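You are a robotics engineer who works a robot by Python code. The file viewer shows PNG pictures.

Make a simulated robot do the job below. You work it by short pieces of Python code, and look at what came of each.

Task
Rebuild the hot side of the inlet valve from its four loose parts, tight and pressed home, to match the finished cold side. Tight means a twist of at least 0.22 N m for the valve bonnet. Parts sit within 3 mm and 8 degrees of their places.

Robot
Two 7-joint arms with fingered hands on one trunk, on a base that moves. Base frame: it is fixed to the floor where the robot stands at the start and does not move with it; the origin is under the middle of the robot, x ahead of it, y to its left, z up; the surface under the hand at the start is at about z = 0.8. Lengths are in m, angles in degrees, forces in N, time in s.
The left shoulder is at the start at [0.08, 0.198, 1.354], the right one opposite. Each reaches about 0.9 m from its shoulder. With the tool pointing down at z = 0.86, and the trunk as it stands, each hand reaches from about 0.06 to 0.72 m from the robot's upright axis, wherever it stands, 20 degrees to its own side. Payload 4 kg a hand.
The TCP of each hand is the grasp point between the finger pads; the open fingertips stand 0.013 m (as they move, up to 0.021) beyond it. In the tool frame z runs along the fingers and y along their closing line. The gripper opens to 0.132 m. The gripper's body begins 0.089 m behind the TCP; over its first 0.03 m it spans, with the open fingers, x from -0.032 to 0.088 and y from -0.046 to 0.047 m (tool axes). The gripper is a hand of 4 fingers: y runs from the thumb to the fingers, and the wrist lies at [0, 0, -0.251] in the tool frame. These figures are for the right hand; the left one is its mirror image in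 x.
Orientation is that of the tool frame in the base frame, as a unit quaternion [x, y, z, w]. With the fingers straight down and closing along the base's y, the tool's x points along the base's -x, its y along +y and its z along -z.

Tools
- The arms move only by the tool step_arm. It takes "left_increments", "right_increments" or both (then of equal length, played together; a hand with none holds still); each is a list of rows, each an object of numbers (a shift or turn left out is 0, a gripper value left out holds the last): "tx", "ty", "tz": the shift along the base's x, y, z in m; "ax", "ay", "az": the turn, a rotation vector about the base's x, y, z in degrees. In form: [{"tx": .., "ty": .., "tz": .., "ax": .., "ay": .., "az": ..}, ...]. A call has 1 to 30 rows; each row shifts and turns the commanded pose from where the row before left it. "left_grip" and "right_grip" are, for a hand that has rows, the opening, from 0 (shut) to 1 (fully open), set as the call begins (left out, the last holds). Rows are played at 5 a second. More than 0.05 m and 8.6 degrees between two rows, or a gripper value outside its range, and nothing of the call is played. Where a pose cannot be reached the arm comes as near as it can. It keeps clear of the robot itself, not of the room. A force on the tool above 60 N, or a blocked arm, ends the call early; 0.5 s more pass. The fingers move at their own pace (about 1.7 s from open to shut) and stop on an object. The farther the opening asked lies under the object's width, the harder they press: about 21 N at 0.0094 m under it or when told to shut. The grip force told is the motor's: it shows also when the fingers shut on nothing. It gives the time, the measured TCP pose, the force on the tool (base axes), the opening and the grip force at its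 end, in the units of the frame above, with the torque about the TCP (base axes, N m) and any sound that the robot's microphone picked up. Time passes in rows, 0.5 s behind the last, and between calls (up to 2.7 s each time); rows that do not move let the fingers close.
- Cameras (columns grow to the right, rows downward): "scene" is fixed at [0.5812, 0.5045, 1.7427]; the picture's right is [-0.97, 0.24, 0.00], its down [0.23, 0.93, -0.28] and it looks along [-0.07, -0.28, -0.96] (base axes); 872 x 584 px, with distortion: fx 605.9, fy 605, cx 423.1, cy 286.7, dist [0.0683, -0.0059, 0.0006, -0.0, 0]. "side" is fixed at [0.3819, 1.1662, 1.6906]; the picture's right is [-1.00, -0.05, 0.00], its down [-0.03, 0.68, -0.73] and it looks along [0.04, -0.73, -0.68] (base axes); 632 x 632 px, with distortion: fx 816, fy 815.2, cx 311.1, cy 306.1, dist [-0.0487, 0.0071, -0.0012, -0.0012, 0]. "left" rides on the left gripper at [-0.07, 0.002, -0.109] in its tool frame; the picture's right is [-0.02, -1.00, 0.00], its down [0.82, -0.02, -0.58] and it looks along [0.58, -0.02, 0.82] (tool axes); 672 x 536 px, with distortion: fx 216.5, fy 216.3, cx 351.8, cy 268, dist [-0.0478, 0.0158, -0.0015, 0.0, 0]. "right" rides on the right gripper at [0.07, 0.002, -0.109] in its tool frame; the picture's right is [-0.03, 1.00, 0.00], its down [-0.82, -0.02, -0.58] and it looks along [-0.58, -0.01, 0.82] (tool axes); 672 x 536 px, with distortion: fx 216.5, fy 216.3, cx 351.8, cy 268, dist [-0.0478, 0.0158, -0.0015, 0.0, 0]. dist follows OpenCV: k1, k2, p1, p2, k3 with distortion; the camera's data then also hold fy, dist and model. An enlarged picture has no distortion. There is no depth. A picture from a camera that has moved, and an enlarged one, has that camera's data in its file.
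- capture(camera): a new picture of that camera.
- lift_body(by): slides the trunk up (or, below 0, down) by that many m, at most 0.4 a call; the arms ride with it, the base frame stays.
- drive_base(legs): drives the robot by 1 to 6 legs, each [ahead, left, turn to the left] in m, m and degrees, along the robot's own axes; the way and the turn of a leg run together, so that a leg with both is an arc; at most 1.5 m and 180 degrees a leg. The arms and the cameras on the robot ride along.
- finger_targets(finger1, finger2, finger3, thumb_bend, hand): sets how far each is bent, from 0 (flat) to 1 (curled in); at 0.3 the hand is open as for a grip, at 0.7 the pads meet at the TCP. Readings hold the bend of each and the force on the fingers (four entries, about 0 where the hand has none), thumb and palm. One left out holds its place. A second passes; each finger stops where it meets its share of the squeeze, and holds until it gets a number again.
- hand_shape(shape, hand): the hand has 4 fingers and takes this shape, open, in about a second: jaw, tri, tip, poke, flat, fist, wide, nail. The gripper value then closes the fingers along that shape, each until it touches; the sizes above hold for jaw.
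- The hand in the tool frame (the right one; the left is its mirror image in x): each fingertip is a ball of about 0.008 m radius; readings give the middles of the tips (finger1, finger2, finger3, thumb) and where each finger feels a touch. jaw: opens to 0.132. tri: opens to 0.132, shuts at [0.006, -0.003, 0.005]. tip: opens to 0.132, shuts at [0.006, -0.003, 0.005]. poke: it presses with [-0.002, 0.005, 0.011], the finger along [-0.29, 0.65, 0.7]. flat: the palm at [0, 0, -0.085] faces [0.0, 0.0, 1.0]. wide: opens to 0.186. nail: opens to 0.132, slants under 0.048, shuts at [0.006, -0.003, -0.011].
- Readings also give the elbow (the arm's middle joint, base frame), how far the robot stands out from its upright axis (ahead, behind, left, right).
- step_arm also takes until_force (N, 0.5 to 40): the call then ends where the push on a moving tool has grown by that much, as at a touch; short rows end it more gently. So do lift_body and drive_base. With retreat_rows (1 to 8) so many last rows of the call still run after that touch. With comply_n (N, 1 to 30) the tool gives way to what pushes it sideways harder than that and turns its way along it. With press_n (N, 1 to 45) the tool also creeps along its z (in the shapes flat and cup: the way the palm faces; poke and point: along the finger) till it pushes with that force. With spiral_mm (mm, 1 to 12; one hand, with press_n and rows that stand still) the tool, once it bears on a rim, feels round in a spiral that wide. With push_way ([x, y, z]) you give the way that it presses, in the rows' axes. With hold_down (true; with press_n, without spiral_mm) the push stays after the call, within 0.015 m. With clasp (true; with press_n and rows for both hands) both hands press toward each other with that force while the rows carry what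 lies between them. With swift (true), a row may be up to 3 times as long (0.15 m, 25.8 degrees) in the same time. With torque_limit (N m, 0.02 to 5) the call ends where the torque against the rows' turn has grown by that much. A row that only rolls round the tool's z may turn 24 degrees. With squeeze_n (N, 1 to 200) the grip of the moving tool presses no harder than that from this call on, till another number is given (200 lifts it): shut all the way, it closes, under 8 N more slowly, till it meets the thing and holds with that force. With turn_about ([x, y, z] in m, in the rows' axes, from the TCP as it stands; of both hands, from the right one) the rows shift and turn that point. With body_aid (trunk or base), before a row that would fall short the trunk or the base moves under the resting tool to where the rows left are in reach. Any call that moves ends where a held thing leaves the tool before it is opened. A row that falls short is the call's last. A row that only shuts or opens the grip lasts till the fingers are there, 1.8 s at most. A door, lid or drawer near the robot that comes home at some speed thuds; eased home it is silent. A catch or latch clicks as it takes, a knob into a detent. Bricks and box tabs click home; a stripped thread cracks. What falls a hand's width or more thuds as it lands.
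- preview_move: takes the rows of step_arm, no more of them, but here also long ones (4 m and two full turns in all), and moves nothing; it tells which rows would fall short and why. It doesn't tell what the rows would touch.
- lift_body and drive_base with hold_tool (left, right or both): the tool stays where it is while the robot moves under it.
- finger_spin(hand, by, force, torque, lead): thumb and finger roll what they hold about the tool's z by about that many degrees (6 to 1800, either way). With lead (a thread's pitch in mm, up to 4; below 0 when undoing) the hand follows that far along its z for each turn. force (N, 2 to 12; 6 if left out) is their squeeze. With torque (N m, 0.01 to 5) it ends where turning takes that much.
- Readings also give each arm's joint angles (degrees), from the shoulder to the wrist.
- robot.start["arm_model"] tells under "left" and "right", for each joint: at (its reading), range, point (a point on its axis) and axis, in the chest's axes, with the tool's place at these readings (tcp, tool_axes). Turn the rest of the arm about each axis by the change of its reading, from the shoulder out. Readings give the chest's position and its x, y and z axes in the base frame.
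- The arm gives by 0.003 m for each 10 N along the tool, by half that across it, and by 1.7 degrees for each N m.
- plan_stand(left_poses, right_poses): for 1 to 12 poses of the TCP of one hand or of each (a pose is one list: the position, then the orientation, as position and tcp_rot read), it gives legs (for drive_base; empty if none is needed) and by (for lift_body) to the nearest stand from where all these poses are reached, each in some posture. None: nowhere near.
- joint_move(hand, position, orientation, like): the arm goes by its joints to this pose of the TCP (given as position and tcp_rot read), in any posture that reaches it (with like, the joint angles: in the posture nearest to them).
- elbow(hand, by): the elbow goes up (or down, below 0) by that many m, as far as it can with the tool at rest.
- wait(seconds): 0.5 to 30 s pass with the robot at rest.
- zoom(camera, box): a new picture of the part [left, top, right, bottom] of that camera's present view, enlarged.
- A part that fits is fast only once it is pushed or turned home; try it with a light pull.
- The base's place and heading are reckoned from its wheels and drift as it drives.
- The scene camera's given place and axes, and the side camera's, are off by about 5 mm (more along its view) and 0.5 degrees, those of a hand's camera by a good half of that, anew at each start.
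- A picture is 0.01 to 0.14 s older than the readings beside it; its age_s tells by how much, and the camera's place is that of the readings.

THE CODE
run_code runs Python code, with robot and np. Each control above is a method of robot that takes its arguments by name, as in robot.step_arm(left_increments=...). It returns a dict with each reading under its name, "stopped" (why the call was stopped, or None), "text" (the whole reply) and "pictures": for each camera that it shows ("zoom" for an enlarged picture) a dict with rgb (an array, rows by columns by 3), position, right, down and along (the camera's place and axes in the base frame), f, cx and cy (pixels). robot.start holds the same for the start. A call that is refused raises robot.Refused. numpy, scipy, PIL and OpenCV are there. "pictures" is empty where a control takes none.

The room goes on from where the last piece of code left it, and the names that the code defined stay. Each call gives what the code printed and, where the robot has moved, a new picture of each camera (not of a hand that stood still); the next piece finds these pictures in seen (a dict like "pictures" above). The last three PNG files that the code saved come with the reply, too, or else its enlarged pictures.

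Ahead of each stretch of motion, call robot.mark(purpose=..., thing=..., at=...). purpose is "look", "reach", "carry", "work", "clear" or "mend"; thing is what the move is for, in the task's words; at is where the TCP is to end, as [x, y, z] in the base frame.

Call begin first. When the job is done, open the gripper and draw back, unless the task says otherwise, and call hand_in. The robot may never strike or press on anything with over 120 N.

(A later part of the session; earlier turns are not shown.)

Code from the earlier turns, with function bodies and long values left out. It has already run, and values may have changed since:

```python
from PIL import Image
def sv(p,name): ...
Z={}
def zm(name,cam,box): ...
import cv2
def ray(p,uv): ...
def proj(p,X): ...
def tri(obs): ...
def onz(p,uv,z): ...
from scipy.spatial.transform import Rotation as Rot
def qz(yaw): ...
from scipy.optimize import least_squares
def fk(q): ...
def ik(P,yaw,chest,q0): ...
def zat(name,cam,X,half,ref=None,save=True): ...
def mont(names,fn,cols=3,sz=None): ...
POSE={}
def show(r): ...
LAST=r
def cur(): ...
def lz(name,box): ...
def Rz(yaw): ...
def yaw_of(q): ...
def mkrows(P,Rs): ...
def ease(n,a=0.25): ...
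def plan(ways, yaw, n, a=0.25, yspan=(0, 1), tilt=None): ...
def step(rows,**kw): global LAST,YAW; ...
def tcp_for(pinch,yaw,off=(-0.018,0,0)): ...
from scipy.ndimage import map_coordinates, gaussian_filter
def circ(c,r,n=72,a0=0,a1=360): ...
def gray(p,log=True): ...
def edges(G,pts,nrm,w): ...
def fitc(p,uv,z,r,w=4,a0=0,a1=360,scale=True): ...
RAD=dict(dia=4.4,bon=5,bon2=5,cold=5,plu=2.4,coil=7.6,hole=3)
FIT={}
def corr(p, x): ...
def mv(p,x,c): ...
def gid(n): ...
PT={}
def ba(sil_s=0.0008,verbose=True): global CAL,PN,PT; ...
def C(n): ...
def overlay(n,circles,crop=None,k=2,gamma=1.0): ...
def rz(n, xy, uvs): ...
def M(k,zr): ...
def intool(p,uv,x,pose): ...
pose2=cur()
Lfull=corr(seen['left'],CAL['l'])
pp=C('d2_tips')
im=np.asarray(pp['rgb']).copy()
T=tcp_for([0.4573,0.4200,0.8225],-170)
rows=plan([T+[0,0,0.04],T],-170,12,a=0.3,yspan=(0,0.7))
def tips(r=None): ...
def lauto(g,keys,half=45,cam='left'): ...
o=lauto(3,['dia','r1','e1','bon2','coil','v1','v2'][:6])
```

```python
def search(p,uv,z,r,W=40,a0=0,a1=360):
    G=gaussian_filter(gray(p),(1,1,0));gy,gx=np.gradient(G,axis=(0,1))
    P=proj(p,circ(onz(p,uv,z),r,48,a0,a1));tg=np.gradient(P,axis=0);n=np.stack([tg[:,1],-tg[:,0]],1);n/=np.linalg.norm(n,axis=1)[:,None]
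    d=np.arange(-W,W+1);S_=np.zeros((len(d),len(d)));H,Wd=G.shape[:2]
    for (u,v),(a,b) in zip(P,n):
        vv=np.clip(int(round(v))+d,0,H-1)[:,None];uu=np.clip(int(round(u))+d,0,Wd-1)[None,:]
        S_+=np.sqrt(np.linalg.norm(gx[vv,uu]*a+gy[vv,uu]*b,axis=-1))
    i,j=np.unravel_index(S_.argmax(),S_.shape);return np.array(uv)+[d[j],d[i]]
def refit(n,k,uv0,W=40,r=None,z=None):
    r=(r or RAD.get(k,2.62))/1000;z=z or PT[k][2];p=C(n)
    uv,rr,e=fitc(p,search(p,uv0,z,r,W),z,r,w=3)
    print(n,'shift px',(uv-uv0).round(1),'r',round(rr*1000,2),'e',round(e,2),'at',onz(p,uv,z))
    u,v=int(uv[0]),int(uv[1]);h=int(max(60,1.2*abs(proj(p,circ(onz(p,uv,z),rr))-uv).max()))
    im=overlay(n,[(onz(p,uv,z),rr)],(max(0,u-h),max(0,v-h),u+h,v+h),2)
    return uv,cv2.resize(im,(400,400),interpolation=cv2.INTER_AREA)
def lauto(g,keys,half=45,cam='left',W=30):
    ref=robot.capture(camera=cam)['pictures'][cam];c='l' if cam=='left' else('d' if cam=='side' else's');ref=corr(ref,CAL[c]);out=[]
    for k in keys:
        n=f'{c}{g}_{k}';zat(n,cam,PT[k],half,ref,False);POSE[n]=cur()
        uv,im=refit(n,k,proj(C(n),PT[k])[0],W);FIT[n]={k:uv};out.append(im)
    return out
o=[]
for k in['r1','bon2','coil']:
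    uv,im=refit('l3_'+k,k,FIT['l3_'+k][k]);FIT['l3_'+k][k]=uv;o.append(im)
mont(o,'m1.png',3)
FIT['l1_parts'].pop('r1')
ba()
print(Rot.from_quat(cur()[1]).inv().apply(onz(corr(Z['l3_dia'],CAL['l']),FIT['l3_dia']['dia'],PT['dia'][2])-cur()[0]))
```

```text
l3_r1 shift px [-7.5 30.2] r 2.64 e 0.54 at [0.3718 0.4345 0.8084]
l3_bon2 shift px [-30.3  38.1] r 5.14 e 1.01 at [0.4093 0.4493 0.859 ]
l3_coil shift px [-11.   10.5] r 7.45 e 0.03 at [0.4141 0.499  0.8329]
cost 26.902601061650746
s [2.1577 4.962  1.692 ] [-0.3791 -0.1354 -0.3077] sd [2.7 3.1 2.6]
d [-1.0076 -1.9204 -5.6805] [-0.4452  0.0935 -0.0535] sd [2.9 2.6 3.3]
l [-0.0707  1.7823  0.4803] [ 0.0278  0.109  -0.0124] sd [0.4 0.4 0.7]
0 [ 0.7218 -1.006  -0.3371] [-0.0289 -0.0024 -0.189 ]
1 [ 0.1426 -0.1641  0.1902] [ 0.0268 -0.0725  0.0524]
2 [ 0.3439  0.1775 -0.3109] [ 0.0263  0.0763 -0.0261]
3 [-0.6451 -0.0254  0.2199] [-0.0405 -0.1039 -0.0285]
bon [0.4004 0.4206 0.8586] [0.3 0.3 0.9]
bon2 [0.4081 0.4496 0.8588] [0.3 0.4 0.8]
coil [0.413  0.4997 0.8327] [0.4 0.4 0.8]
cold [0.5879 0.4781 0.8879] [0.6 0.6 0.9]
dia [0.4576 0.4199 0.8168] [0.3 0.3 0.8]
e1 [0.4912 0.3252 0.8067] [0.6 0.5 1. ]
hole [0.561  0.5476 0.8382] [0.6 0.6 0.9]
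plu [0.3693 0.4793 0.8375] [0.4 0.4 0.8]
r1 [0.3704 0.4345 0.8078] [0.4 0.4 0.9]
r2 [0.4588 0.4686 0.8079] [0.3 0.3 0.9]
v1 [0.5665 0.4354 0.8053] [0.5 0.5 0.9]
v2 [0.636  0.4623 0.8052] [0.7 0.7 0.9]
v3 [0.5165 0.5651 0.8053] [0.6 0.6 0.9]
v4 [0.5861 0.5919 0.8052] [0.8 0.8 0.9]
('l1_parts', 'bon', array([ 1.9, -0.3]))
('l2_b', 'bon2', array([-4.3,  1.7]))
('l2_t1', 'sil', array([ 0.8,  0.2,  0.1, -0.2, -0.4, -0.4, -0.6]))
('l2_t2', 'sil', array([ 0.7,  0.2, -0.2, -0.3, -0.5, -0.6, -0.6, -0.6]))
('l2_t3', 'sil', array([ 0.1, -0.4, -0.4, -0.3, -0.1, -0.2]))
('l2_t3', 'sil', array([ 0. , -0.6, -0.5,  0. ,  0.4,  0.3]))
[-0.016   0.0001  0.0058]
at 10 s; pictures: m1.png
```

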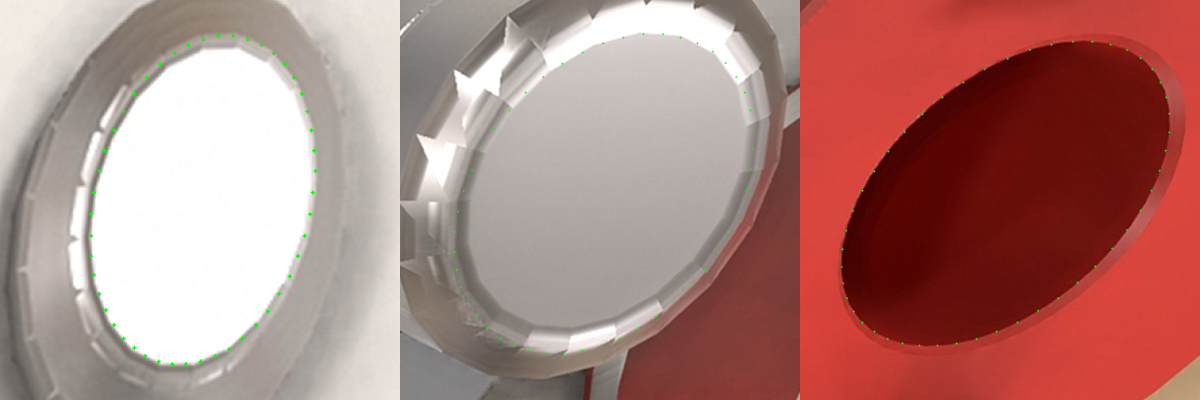

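```python
robot.mark(purpose='reach',thing='diaphragm',at=[0.4756,0.4231,0.8215])
r=step([dict(tx=0.0017,ty=0.0003,tz=-0.0012)])
r=step([{}],left_grip=0.0,squeeze_n=6)
lz('l4_a',[298,182,410,272]);print(tips())
```

```text
stopped: None
t: 10.5
left_position: [0.477, 0.4225, 0.821]
left_tcp_rot: [0.996, 0.085, 0.0, -0.003]
left_ft_force: [0.4, 0.7, 1.7]
left_ft_torque: [-0.03, -0.01, -0.01]
left_gripper_width: 0.0246
left_finger_force: 0.1
left_shape: tip
left_bend: [0.63, 0.63, 0.63, 0.62]
left_finger forces: [0.7, 0.0, 0.0, 0.1, 0.0, 0.0]
left_fingertips: [[-0.0178, 0.0204, 0.0048], [0.0178, 0.0198, 0.0051], [0.0189, -0.0195, 0.0053], [-0.0175, -0.0209, 0.0048]]
left_touch: [[-0.0186, 0.0195, 0.0133], -, -, -]
left_joint angles: [25.3, -14.6, 33.9, 83.3, 45.6, -128.2, -59.4]
left_elbow: [0.196, 0.2906, 1.0434]
left joints allow a turn about the tool's z of: [110.0, -240.0]
trunk travel left (down, up): [-0.763, 0.077]
robot x, y, heading: [0.0723, 0.0758, 0.1]
chest position: [0.0763, 0.0751, 1.351]
yaw -170.24
stopped: None
t: 11.6
left_position: [0.477, 0.4224, 0.8212]
left_tcp_rot: [0.996, 0.086, 0.0, -0.002]
left_ft_force: [-1.1, -0.2, 1.3]
left_mean force: [0.01, 0.04, 1.31]
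left_ft_torque: [-0.06, 0.03, 0.01]
left_gripper_width: 0.0087
left_finger_force: 4.0
left_shape: tip
left_bend: [0.65, 0.7, 0.7, 0.66]
left_finger forces: [1.4, 0.1, 0.1, 0.0, 0.9, 0.1]
left_fingertips: [[-0.0186, 0.0159, 0.0046], [0.0177, 0.0079, 0.0061], [0.0185, -0.0077, 0.0057], [-0.0182, -0.0157, 0.0072]]
left_touch: [[-0.0194, 0.0129, 0.0128], -, -, [-0.0184, -0.0119, 0.0116]]
left_joint angles: [25.3, -14.6, 34.0, 83.3, 45.7, -128.2, -59.3]
left_elbow: [0.196, 0.2906, 1.0434]
left joints allow a turn about the tool's z of: [110.0, -240.0]
trunk travel left (down, up): [-0.763, 0.077]
robot x, y, heading: [0.0723, 0.0758, 0.1]
chest position: [0.0763, 0.075, 1.351]
yaw -170.13
[[0.4614 0.4036 0.8165]
 [0.4958 0.4177 0.8151]
 [0.4939 0.4332 0.8155]
 [0.4564 0.4348 0.8141]]
at 12 s; pictures: scene, left, side, l4_a.png
```

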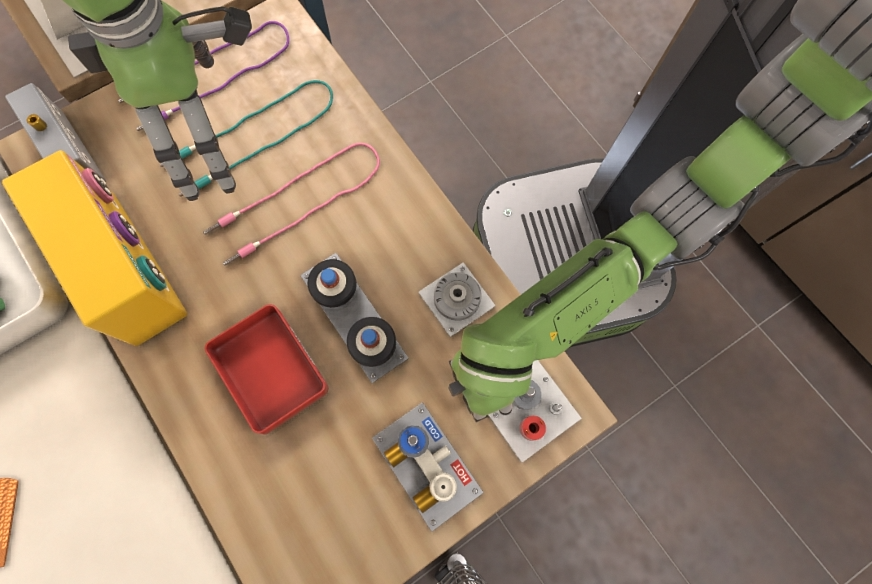

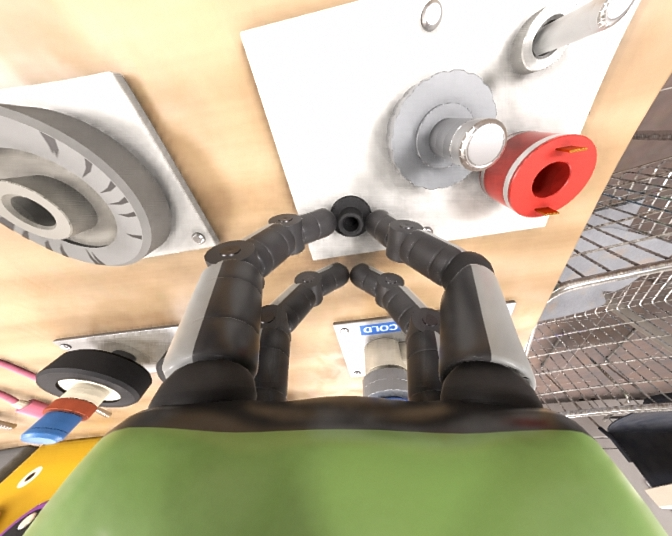

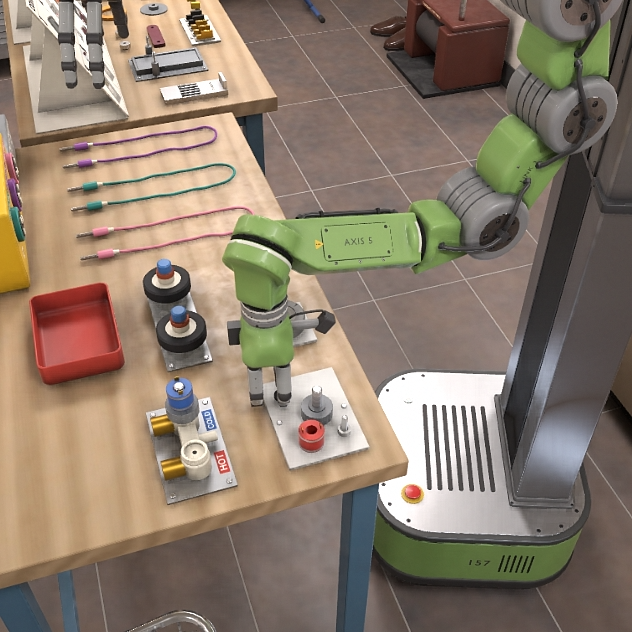

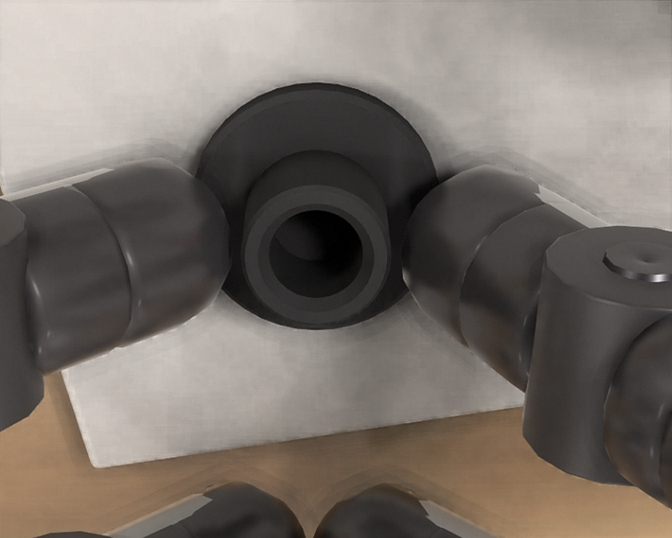

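```python
r=step([dict(tz=0.0008),dict(tz=0.0007),{},{}],left_grip=0.0,squeeze_n=8)
lz('l4_a',[298,182,410,272]);print(tips())
```

```text
stopped: None
t: 12.6
left_position: [0.4763, 0.4217, 0.8228]
left_tcp_rot: [0.996, 0.086, 0.0, -0.002]
left_ft_force: [-0.4, -0.9, 0.6]
left_mean force: [0.09, -0.39, 0.71]
left_ft_torque: [0.02, 0.03, 0.01]
left_gripper_width: 0.0066
left_finger_force: 8.4
left_shape: tip
left_bend: [0.67, 0.71, 0.71, 0.67]
left_finger forces: [6.5, 0.1, 0.0, 0.0, 6.8, 0.0]
left_fingertips: [[-0.0177, 0.014, 0.0054], [0.0176, 0.0058, 0.0042], [0.0178, -0.0059, 0.0041], [-0.0176, -0.0108, 0.0049]]
left_touch: [[-0.0204, 0.0117, 0.0132], -, -, [-0.0189, -0.0072, 0.0062]]
left_joint angles: [25.3, -14.7, 34.2, 83.4, 45.9, -128.5, -59.2]
left_elbow: [0.196, 0.2906, 1.0434]
left joints allow a turn about the tool's z of: [110.0, -240.0]
trunk travel left (down, up): [-0.763, 0.077]
robot x, y, heading: [0.0723, 0.0758, 0.1]
chest position: [0.0764, 0.075, 1.351]
yaw -170.13
[[0.4613 0.4049 0.8173]
 [0.4946 0.419  0.8186]
 [0.4928 0.4306 0.8187]
 [0.4571 0.4293 0.8179]]
at 13 s; pictures: scene, side, l4_a.png
```

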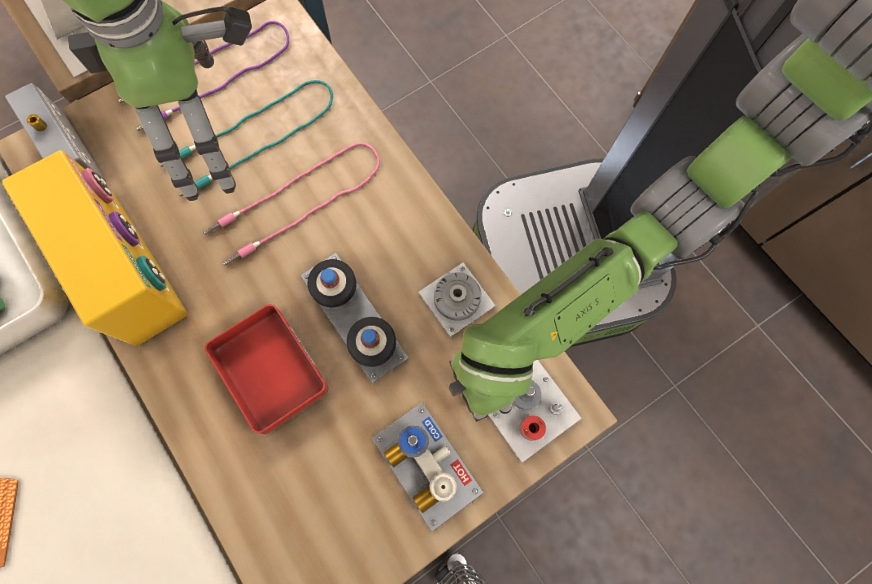

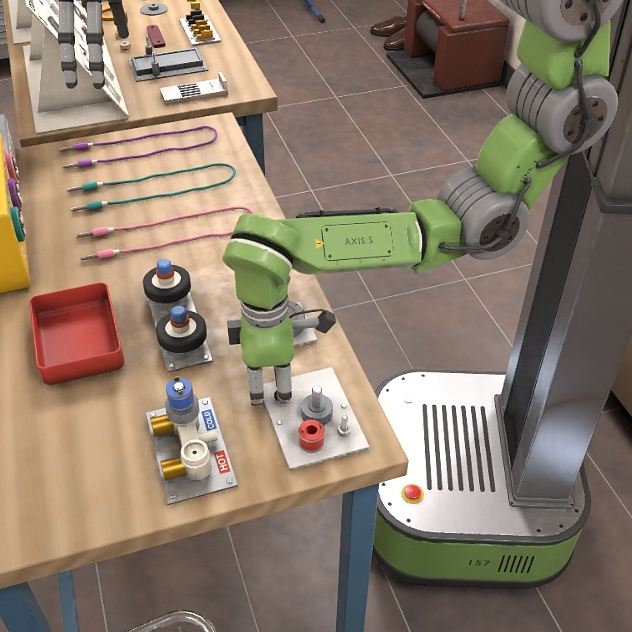

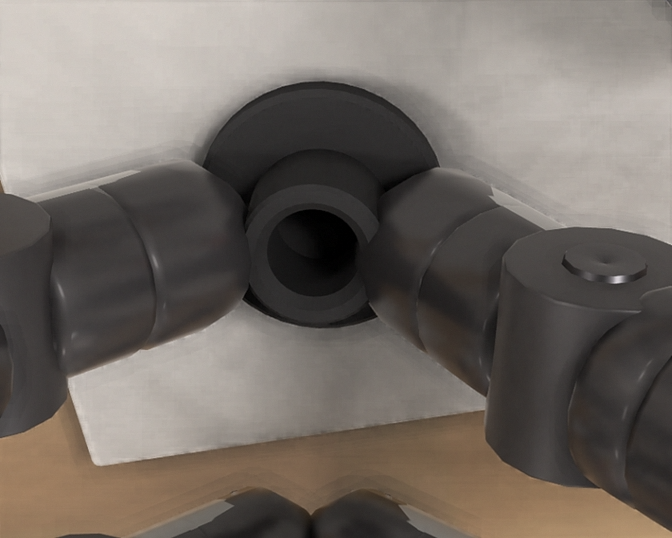

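```python
robot.mark(purpose='carry',thing='diaphragm',at=[0.558,0.565,0.856])
r=step([dict(tz=0.004),dict(tz=0.008),dict(tz=0.012),dict(tz=0.012),dict(tz=0.008)])
lz('l5_a',[298,182,410,272]);print(tips())
zat('d5_a','side',tips()[[0,3]].mean(0),45,seen['side'])
```

```text
stopped: None
t: 14.1
left_position: [0.477, 0.4235, 0.8664]
left_tcp_rot: [0.996, 0.086, 0.001, -0.002]
left_ft_force: [-0.9, 0.2, -0.1]
left_ft_torque: [-0.01, 0.03, 0.02]
left_gripper_width: 0.0069
left_finger_force: 7.9
left_shape: tip
left_bend: [0.67, 0.71, 0.71, 0.67]
left_finger forces: [6.5, 0.0, 0.1, 0.0, 6.8, 0.0]
left_fingertips: [[-0.018, 0.0131, 0.0047], [0.0176, 0.0058, 0.0042], [0.0178, -0.0059, 0.0041], [-0.0176, -0.0108, 0.0049]]
left_touch: [[-0.0197, 0.0115, 0.012], -, -, [-0.0192, -0.0074, 0.0057]]
left_joint angles: [25.3, -17.6, 42.8, 83.9, 53.4, -139.4, -51.7]
left_elbow: [0.201, 0.2942, 1.0539]
left joints allow a turn about the tool's z of: [130.0, -240.0]
trunk travel left (down, up): [-0.763, 0.077]
robot x, y, heading: [0.0723, 0.0758, 0.1]
chest position: [0.0763, 0.0751, 1.351]
yaw -170.13
[[0.4615 0.4075 0.8616]
 [0.4953 0.4208 0.8622]
 [0.4935 0.4324 0.8624]
 [0.4578 0.4311 0.8615]]
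at 14 s; pictures: scene, left, side, l5_a.png, d5_a.png
```

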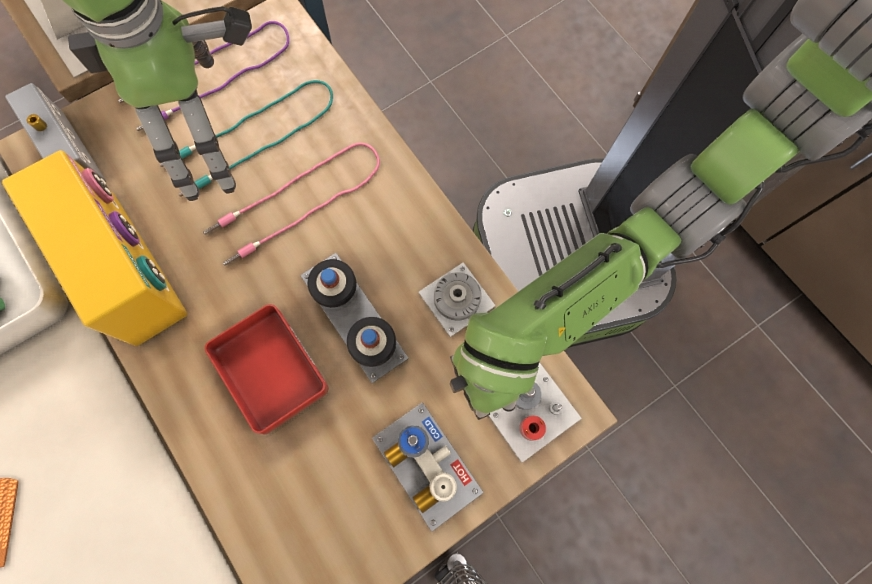

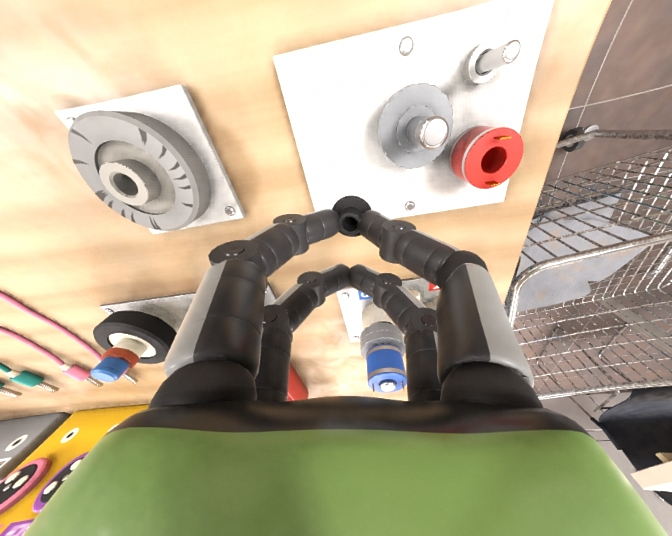

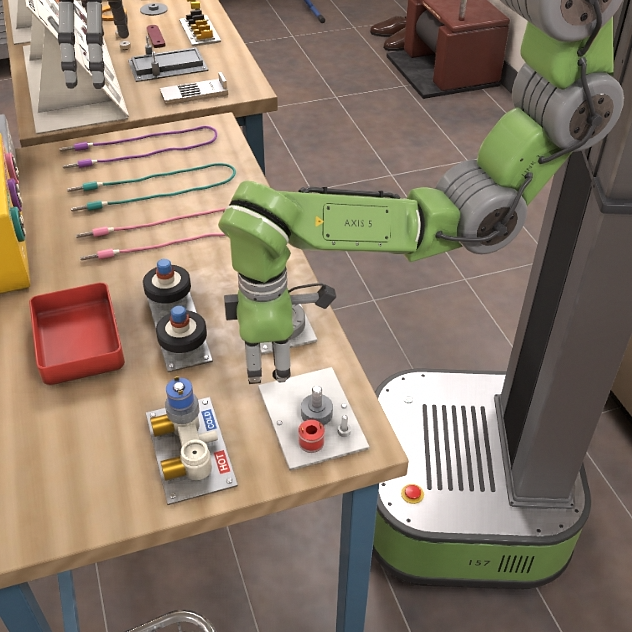

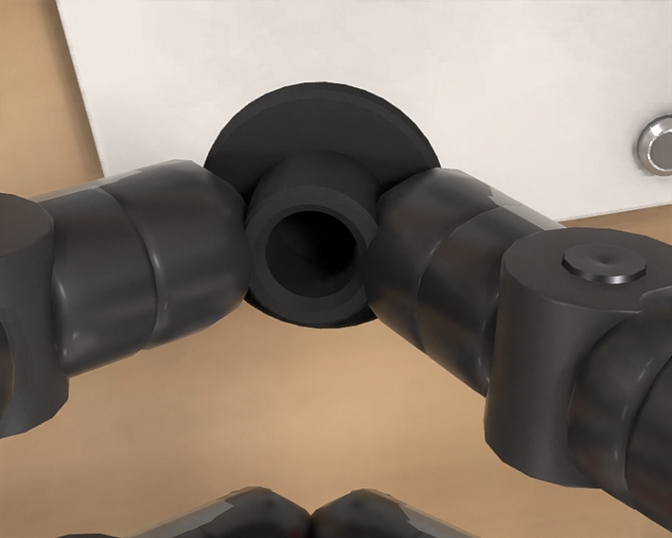

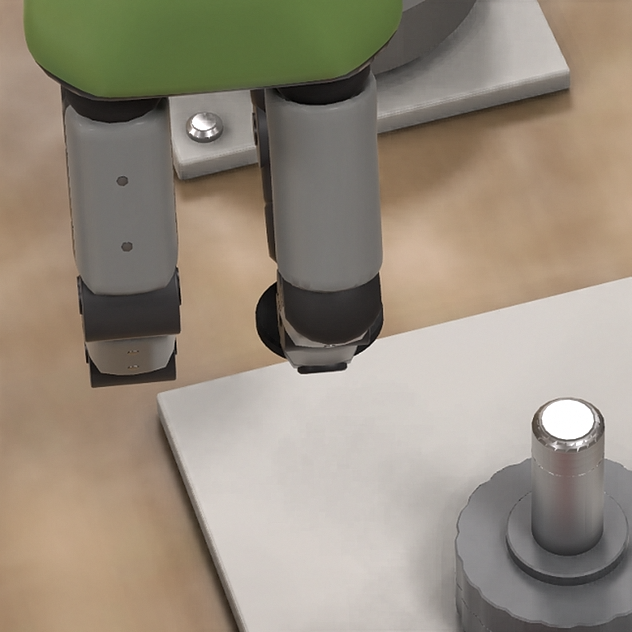

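```python
T=tcp_for([0.5608,0.5473,0.871],-100)
p0=cur()[0]
rows=plan([p0+[0.005,0.02,0.05],T+[-0.015,-0.015,0.045],T],-100,14,a=0.25,yspan=(0,0.85))
print(max(abs(x['az']) for x in rows),T)
r=step(rows)
lz('l6_a',[298,160,410,250]);print(tips())
zat('d6_a','side',[0.561,0.5475,0.85],45,seen['side'])
```

```text
7.3854384423004245 [0.5639 0.565  0.871 ]
stopped: None
t: 17.3
left_position: [0.5636, 0.5651, 0.8711]
left_tcp_rot: [0.765, 0.645, 0.004, 0.001]
left_ft_force: [-0.1, 0.0, 0.3]
left_ft_torque: [-0.01, -0.01, 0.01]
left_gripper_width: 0.007
left_finger_force: 7.5
left_shape: tip
left_bend: [0.67, 0.71, 0.71, 0.67]
left_finger forces: [6.3, 0.0, 0.0, 0.0, 7.1, 0.0]
left_fingertips: [[-0.018, 0.0131, 0.0047], [0.0176, 0.0058, 0.0042], [0.0178, -0.0059, 0.0041], [-0.0176, -0.0108, 0.0049]]
left_touch: [[-0.0205, 0.0102, 0.0123], -, -, [-0.0189, -0.0068, 0.0053]]
left_joint angles: [35.9, 12.9, 39.0, 48.1, 42.9, -123.3, -2.7]
left_elbow: [0.3088, 0.3813, 1.1101]
left joints allow a turn about the tool's z of: [170.0, -180.0]
trunk travel left (down, up): [-0.763, 0.077]
robot x, y, heading: [0.0723, 0.0758, 0.1]
chest position: [0.0764, 0.0765, 1.3464]
yaw -99.73
[[0.5735 0.5452 0.8664]
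 [0.5723 0.5815 0.867 ]
 [0.5608 0.5837 0.867 ]
 [0.55   0.5496 0.866 ]]
at 17 s; pictures: scene, left, side, l6_a.png, d6_a.png
```

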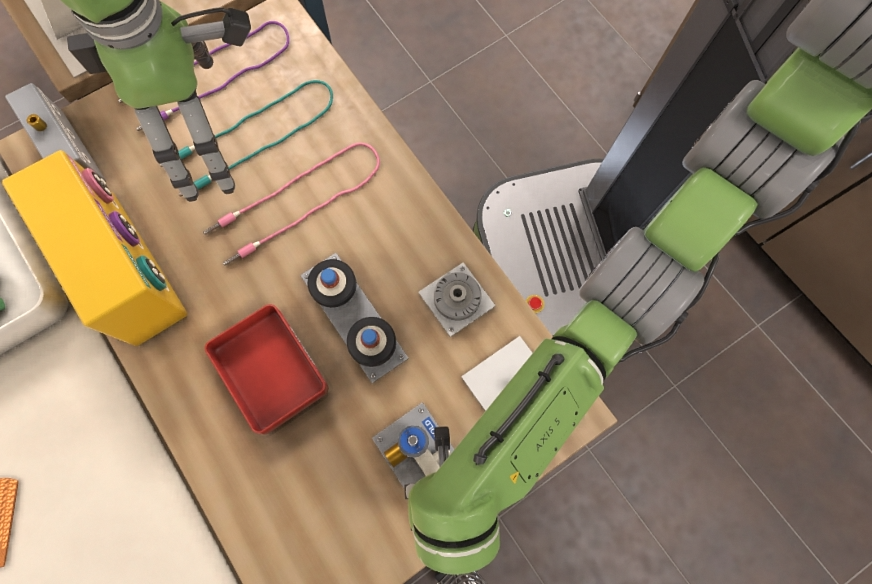

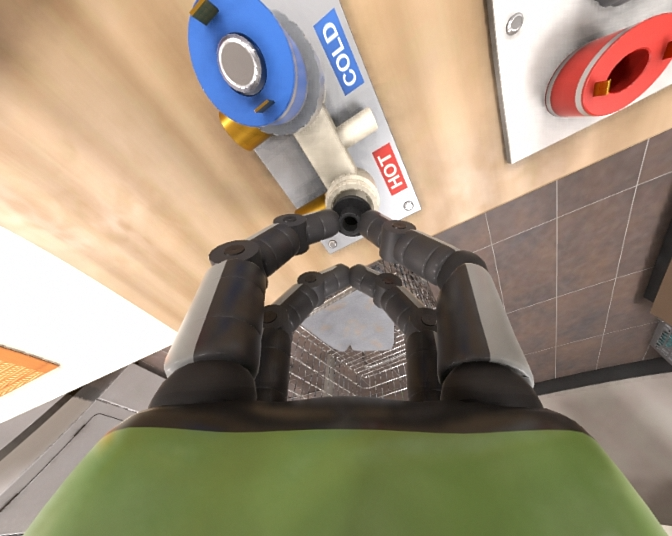

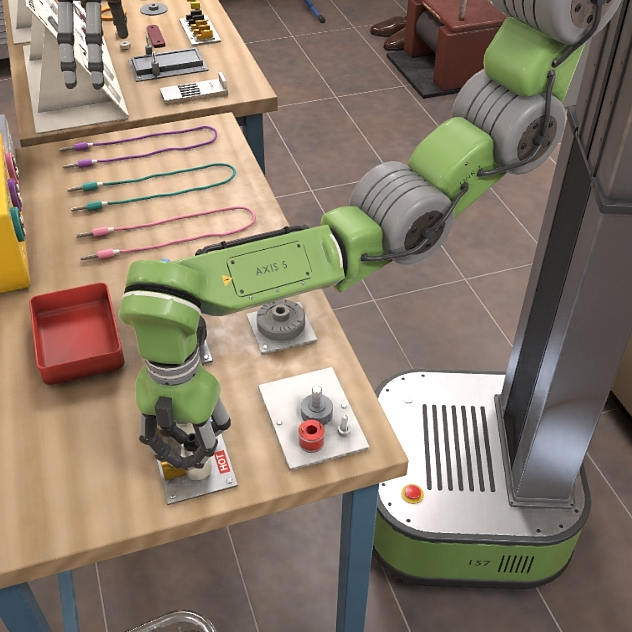

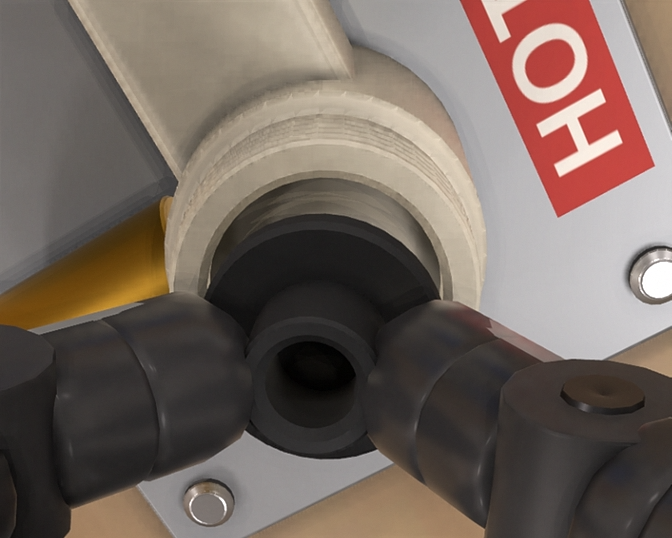

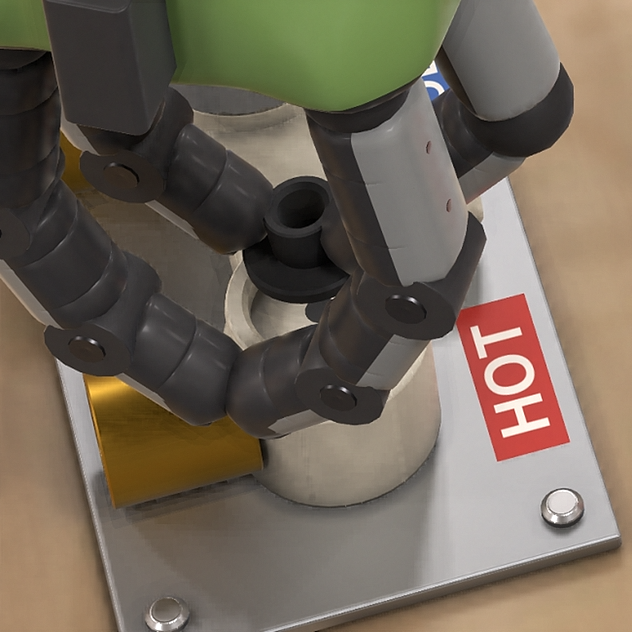

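```python
o=lauto(6,['v3','v4','cold','r2'],W=40);mont(o,'m1.png',4)
ba()
def circ3(c,nrm,r,n=48,a0=0,a1=360):
    nrm=np.array(nrm)/np.linalg.norm(nrm);e1=np.cross([0,1,0],nrm);e1/=np.linalg.norm(e1);e2=np.cross(nrm,e1)
    t=np.radians(np.linspace(a0,a1,n));return np.array(c)+r*(np.outer(np.cos(t),e1)+np.outer(np.sin(t),e2))
def fitpart(obs,c0,lock=False):
    # obs: (picture, height along the part's axis, radius, picture points); solves the base centre and tilt
    def f(x):
        n=np.array([x[3],x[4],1.]);n/=np.linalg.norm(n);res=[]
        for nm,h,r,uvs in obs:
            p=C(nm);c=x[:3]+h/1000*n
            for uv in uvs:
                o,d=ray(p,uv);X=o+d*((c-o)@n)/(d@n);res.append(np.linalg.norm(X-c)*1000-r)
        return np.r_[res,x[3:]*(1000 if lock else 0.3),(x[2]-c0[2])*20]
    s=least_squares(f,np.r_[c0,0,0],x_scale=[.001]*3+[.02]*2)
    print('base',s.x[:3],'lean x,y deg',np.degrees(s.x[3:]).round(1),'res',s.fun[:-3].round(1));return s.x
x=fitpart([('l6_a',0,12.3,[(325,214),(270,225),(230,257),(380,226),(420,265),(437,297),(208,295)]),
('l6_a',2.5,12.3,[(325,459),(285,453),(360,452)]),
('l6_a',11.8,4.3,[(311,341),(267,385),(355,385),(311,428),(280,354),(342,354)]),
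('d6_a',0,12.3,[(300,303),(270,297),(250,280),(335,294)]),
('d6_a',11.8,4.3,[(300,190),(277,208),(323,208),(300,226)])],[0.561,0.5475,0.855])
print('seat',PT['hole'])
pc=C('l6_a');print(rz('l6_a',PT['hole'],[(325,178),(260,196),(218,245),(395,202),(432,250)]))
ims=[overlay('l6_a',M('hole',[(.8422,13.1),(.8432,14.1),(.8432,17),(.8382,13.1)]),None,2)]
mont(ims,'m2.png',1)
```

```text
l6_v3 shift px [ 8.7 -7.2] r 2.69 e 0.25 at [0.5153 0.5642 0.8053]
l6_v4 shift px [ 0.4 -1.8] r 2.87 e 0.71 at [0.586  0.5915 0.8052]
l6_cold shift px [-0.7 21.4] r 5.04 e 1.43 at [0.5883 0.4789 0.8879]
l6_r2 shift px [ 24.3 -42.3] r 2.62 e 0.5 at [0.4574 0.4661 0.8079]
cost 55.69975410666946
s [ 6.2376 13.0997  2.7481] [ 0.1004 -0.3822 -0.4421] sd [2.8 3.1 1.9]
d [-0.9074 -0.6354 -1.591 ] [-0.3688  0.0767 -0.1466] sd [2.6 2.5 2.4]
l [-0.1994  1.388   0.5974] [-0.1409  0.1692  0.0021] sd [0.4 0.4 0.7]
0 [ 1.2184 -0.7597 -0.3768] [-0.0614 -0.038  -0.1136]
1 [ 0.1154 -0.2203  0.3196] [ 0.048  -0.1622  0.1205]
2 [ 0.24    0.1794 -0.2454] [0.0027 0.0955 0.0436]
3 [-0.6335 -0.0157  0.7302] [-0.0494 -0.0404  0.0342]
6 [ 0.1057  0.0229 -0.4976] [ 0.5307 -0.0336 -0.3094]
bon [0.4006 0.4206 0.8595] [0.3 0.3 0.9]
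bon2 [0.4081 0.4494 0.8595] [0.3 0.4 0.8]
coil [0.413  0.4993 0.8335] [0.3 0.3 0.8]
cold [0.5868 0.4792 0.8894] [0.4 0.4 1. ]
dia [0.4575 0.4199 0.8177] [0.3 0.3 0.9]
e1 [0.4909 0.3258 0.8078] [0.5 0.5 1. ]
hole [0.5602 0.5475 0.8391] [0.4 0.5 0.9]
plu [0.3695 0.4789 0.8383] [0.4 0.4 0.8]
r1 [0.3707 0.4342 0.8089] [0.4 0.3 0.9]
r2 [0.4586 0.468  0.8089] [0.3 0.3 0.9]
v1 [0.5659 0.4355 0.8063] [0.4 0.4 0.9]
v2 [0.635  0.4626 0.8063] [0.5 0.5 0.9]
v3 [0.5159 0.5646 0.8063] [0.3 0.4 0.9]
v4 [0.5853 0.5915 0.8063] [0.5 0.6 0.9]
('s0_coil', 'r2', array([-0.4, -2.1]))
('l2_b', 'bon2', array([-4. ,  1.6]))
('l6_v4', 'v4', array([ 4.2, -1.2]))
('l2_t1', 'sil', array([ 0.8,  0.2,  0.1, -0.2, -0.4, -0.4, -0.6]))
('l2_t2', 'sil', array([ 0.7,  0.2, -0.2, -0.3, -0.5, -0.6, -0.6, -0.6]))
('l2_t3', 'sil', array([ 0.1, -0.4, -0.3, -0.3, -0.1, -0.2]))
('l2_t3', 'sil', array([-0. , -0.6, -0.5,  0. ,  0.4,  0.3]))
base [0.5608 0.5459 0.8553] lean x,y deg [ 4.5 -2. ] res [ 0.3  0.3  0.1  0.6  0.2  0.1  0.2  0.3  0.4  0.  -0.   0.1 -0.2  0.3 -0.1 -0.1  0.1  0.  -0.1 -0.2 -0.2 -0.2  0.   0.1]
seat [0.5602 0.5475 0.8391]
(array([0.0131, 0.84  ]), array([ 0.01,  0.45,  0.64, -0.44, -0.66]))
at 17 s; pictures: m1.png, m2.png
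```

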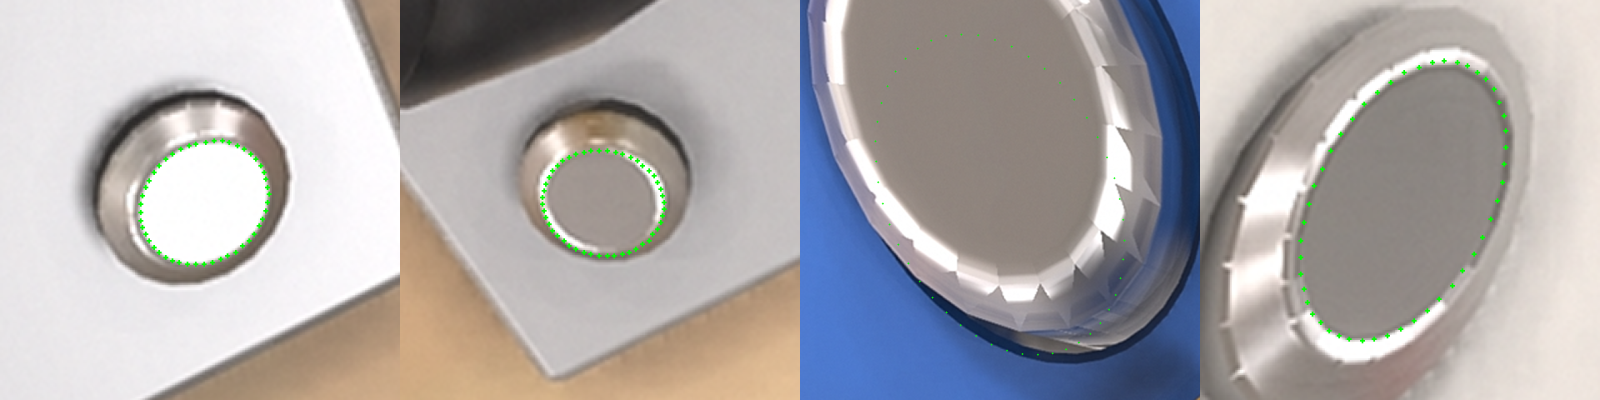

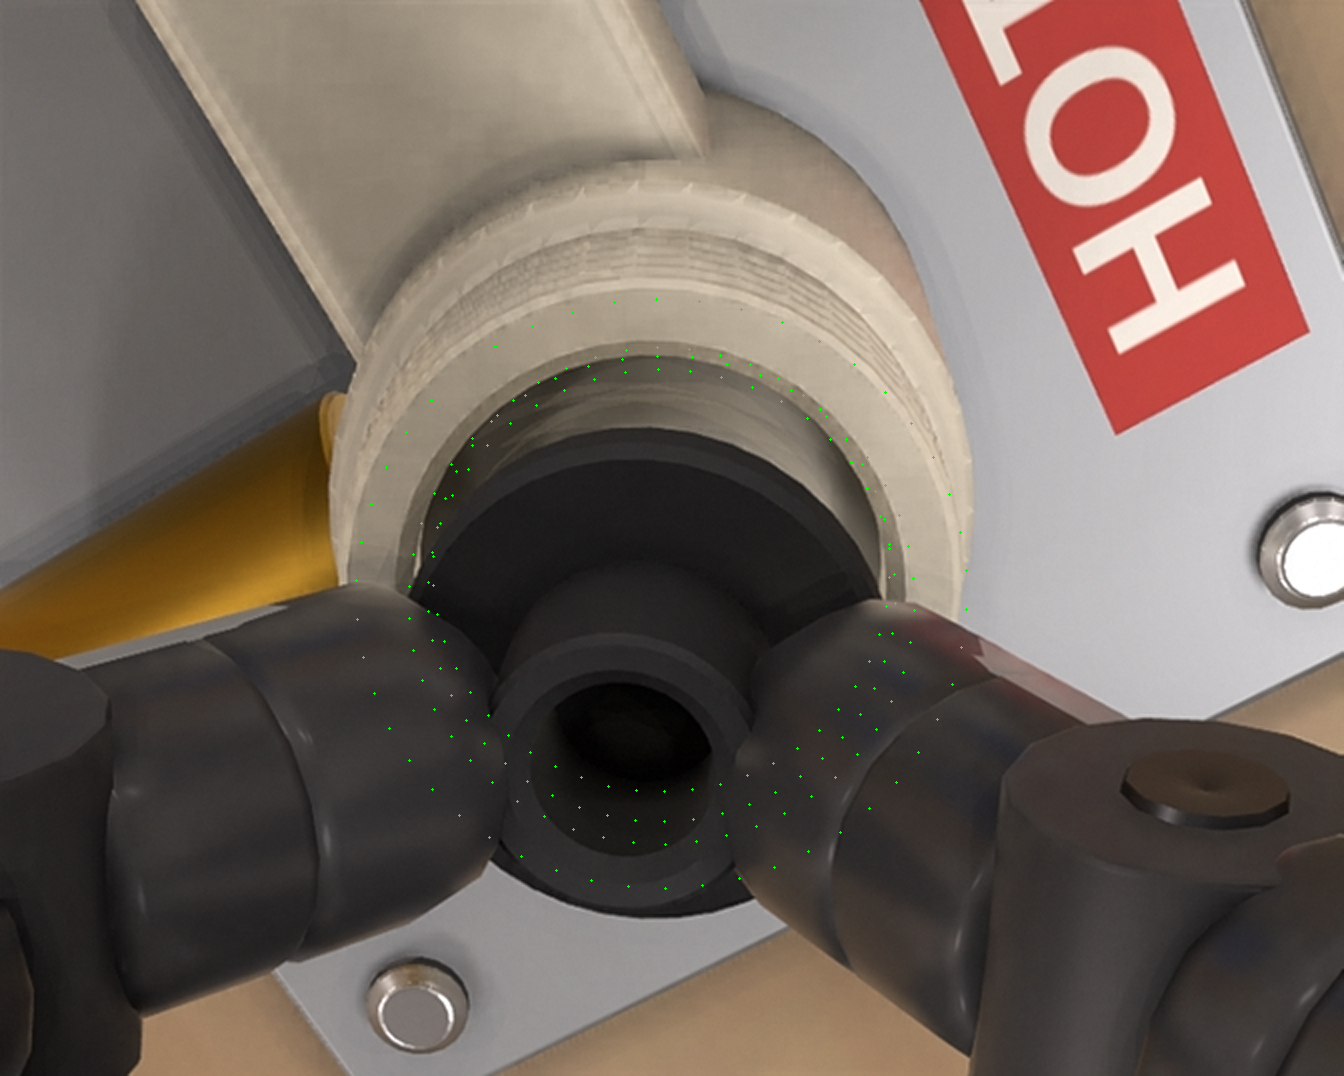

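```python
uv,im=refit('l6_cold','cold',FIT['l6_cold']['cold']+[-20,-80],40);FIT['l6_cold']['cold']=uv
FIT['l3_bon2']['bon2']=FIT['l3_bon2']['bon2']
ba()
DI=[('l6_a',0,12.3,[(325,214),(270,225),(230,257),(380,226),(420,265),(437,297),(208,295)]),
('l6_a',2.5,12.3,[(325,459),(285,453),(360,452)]),
('l6_a',11.8,4.3,[(311,341),(267,385),(355,385),(311,428),(280,354),(342,354)]),
('d6_a',0,12.3,[(300,303),(270,297),(250,280),(335,294)]),
('d6_a',11.8,4.3,[(300,190),(277,208),(323,208),(300,226)])]
x=fitpart(DI,[0.561,0.5475,0.855]);zs=PT['hole'][2]
mont([overlay('l6_a',M('hole',[(zs+.004,13.1),(zs+.005,14.1),(zs+.005,17)]),(130,60,530,340),2),im],'m2.png',2)
```

```text
l6_cold shift px [ 1.8 10.4] r 5.02 e 0.86 at [0.5865 0.4764 0.8894]
cost 40.13782511338958
s [3.313  4.1645 7.7745] [-0.4618 -0.1345 -0.1836] sd [2.5 2.6 2. ]
d [-2.2761 -1.9056  2.2742] [-0.4484  0.1616  0.0641] sd [2.6 2.5 2.5]
l [0.0799 1.6086 1.2469] [-0.033   0.0467  0.1216] sd [0.4 0.3 0.7]
0 [ 1.3057 -0.5185 -0.4977] [-0.0284 -0.0213 -0.1601]
1 [ 0.1951 -0.3129  0.1837] [ 0.0198 -0.139   0.0706]
2 [ 0.2253  0.0912 -0.0285] [0.065  0.0742 0.0031]
3 [-0.7596 -0.1021  1.2373] [-0.0346 -0.1175 -0.0022]
6 [ 0.0703  0.3216 -1.0118] [ 0.0345 -0.0262 -0.1155]
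bon [0.4008 0.4207 0.8596] [0.4 0.3 0.9]
bon2 [0.4084 0.4495 0.8597] [0.3 0.4 0.9]
coil [0.4134 0.4991 0.8339] [0.3 0.3 0.9]
cold [0.5868 0.4772 0.8887] [0.4 0.4 1. ]
dia [0.4575 0.4199 0.8182] [0.3 0.3 0.9]
e1 [0.4904 0.3261 0.8082] [0.5 0.5 1. ]
hole [0.5603 0.5464 0.8394] [0.4 0.5 0.9]
plu [0.37   0.479  0.8386] [0.4 0.4 0.9]
r1 [0.371  0.4345 0.8092] [0.4 0.3 0.9]
r2 [0.4588 0.468  0.8092] [0.3 0.3 0.9]
v1 [0.5656 0.4351 0.8068] [0.4 0.4 0.9]
v2 [0.6346 0.4616 0.8068] [0.5 0.5 1. ]
v3 [0.5162 0.5639 0.8069] [0.3 0.4 0.9]
v4 [0.5854 0.5903 0.8068] [0.4 0.6 0.9]
('l1_parts', 'bon', array([ 2.1, -0.6]))
('l2_b', 'bon2', array([-3.8,  1.7]))
('l2_t1', 'sil', array([ 0.7,  0.2,  0.1, -0.1, -0.2, -0.3, -0.5]))
('l2_t2', 'sil', array([ 0.5, -0. , -0.3, -0.4, -0.5, -0.5, -0.6, -0.5]))
('l2_t3', 'sil', array([ 0.1, -0.3, -0.3, -0.3, -0.1, -0.3]))
('l2_t3', 'sil', array([-0. , -0.6, -0.4,  0.1,  0.5,  0.3]))
base [0.5606 0.5455 0.8567] lean x,y deg [ 4.6 -1.2] res [ 0.1  0.  -0.1  0.3 -0.1 -0.1 -0.   0.1  0.2 -0.2  0.  -0.  -0.3  0.1 -0.1 -0.1 -0.  -0.  -0.1 -0.3 -0.3 -0.2  0.1  0. ]
at 17 s; pictures: m2.png
```

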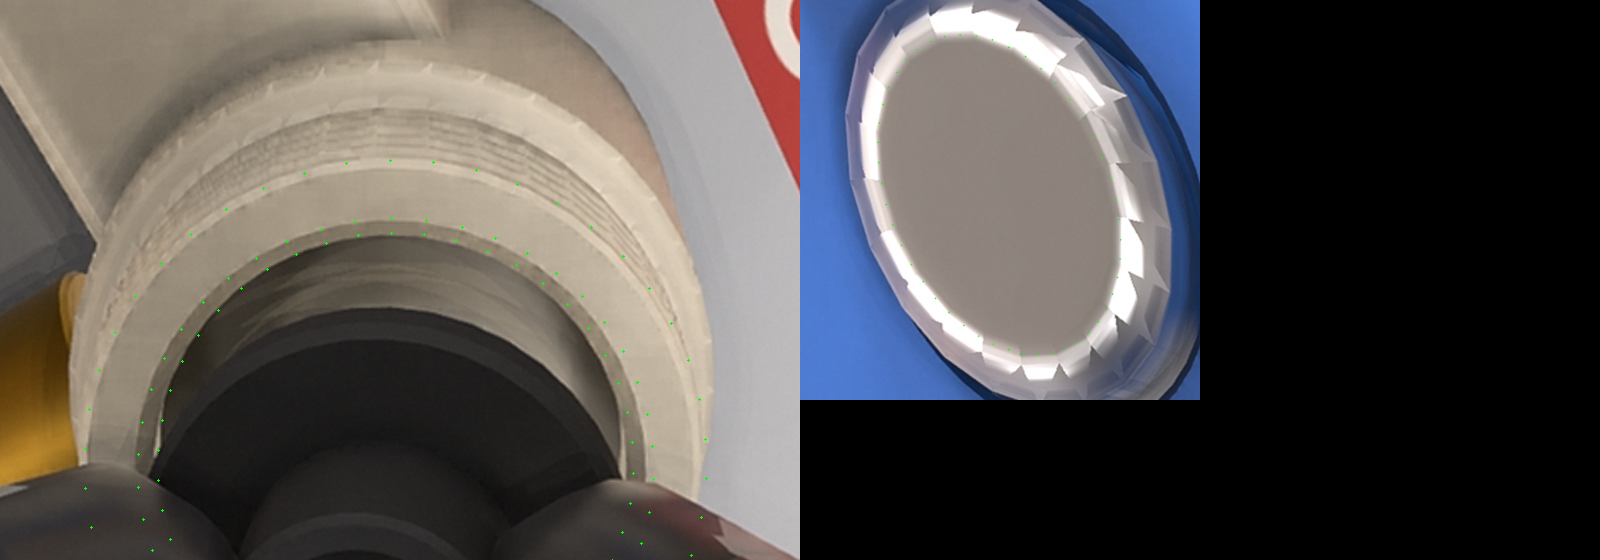

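```python
robot.mark(purpose='carry',thing='diaphragm',at=[0.5633,0.566,0.855])
r=step([dict(tx=-0.0003,ty=0.0008,tz=-0.004),dict(tz=-0.004),dict(tz=-0.003),dict(tz=-0.002),dict(tz=-0.0015),dict(tz=-0.0012),dict(tz=-0.001),dict(tz=-0.001)],until_force=2)
lz('l7_a',[298,170,410,260]);print(tips())
zat('d7_a','side',[0.561,0.5475,0.85],45,seen['side'])
```

```text
stopped: stopped in row 6 (left hand): the force on the tool changed by as much as was asked; the commanded pose now lies on the row's line, as far along as the tool got
t: 19.0
left_position: [0.5633, 0.5665, 0.8566]
left_tcp_rot: [0.766, 0.643, 0.002, 0.001]
left_ft_force: [-0.1, -0.3, 0.7]
left_ft_torque: [-0.03, 0.03, -0.03]
left_gripper_width: 0.0069
left_finger_force: 7.9
left_shape: tip
left_bend: [0.67, 0.71, 0.71, 0.67]
left_finger forces: [7.2, 0.0, 0.1, 0.1, 8.6, 0.1]
left_fingertips: [[-0.018, 0.0131, 0.0047], [0.0176, 0.0058, 0.0042], [0.0178, -0.0059, 0.0041], [-0.0177, -0.0116, 0.0047]]
left_touch: [[-0.0197, 0.0106, 0.0113], -, -, [-0.0176, -0.0072, 0.0069]]
left_joint angles: [36.1, 14.0, 36.7, 47.2, 41.3, -120.4, -4.6]
left_elbow: [0.3069, 0.3822, 1.1058]
left joints allow a turn about the tool's z of: [170.0, -180.0]
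trunk travel left (down, up): [-0.757, 0.083]
robot x, y, heading: [0.0723, 0.0758, 0.1]
chest position: [0.0763, 0.0762, 1.3464]
stopped in row 6 (left hand): the force on the tool changed by as much as was asked; the commanded pose now lies on the row's line, as far along as the tool got
yaw -99.98
[[0.5731 0.5465 0.8519]
 [0.5721 0.5828 0.8525]
 [0.5606 0.5851 0.8525]
 [0.5488 0.5511 0.8518]]
at 19 s; pictures: scene, left, side, l7_a.png, d7_a.png
```

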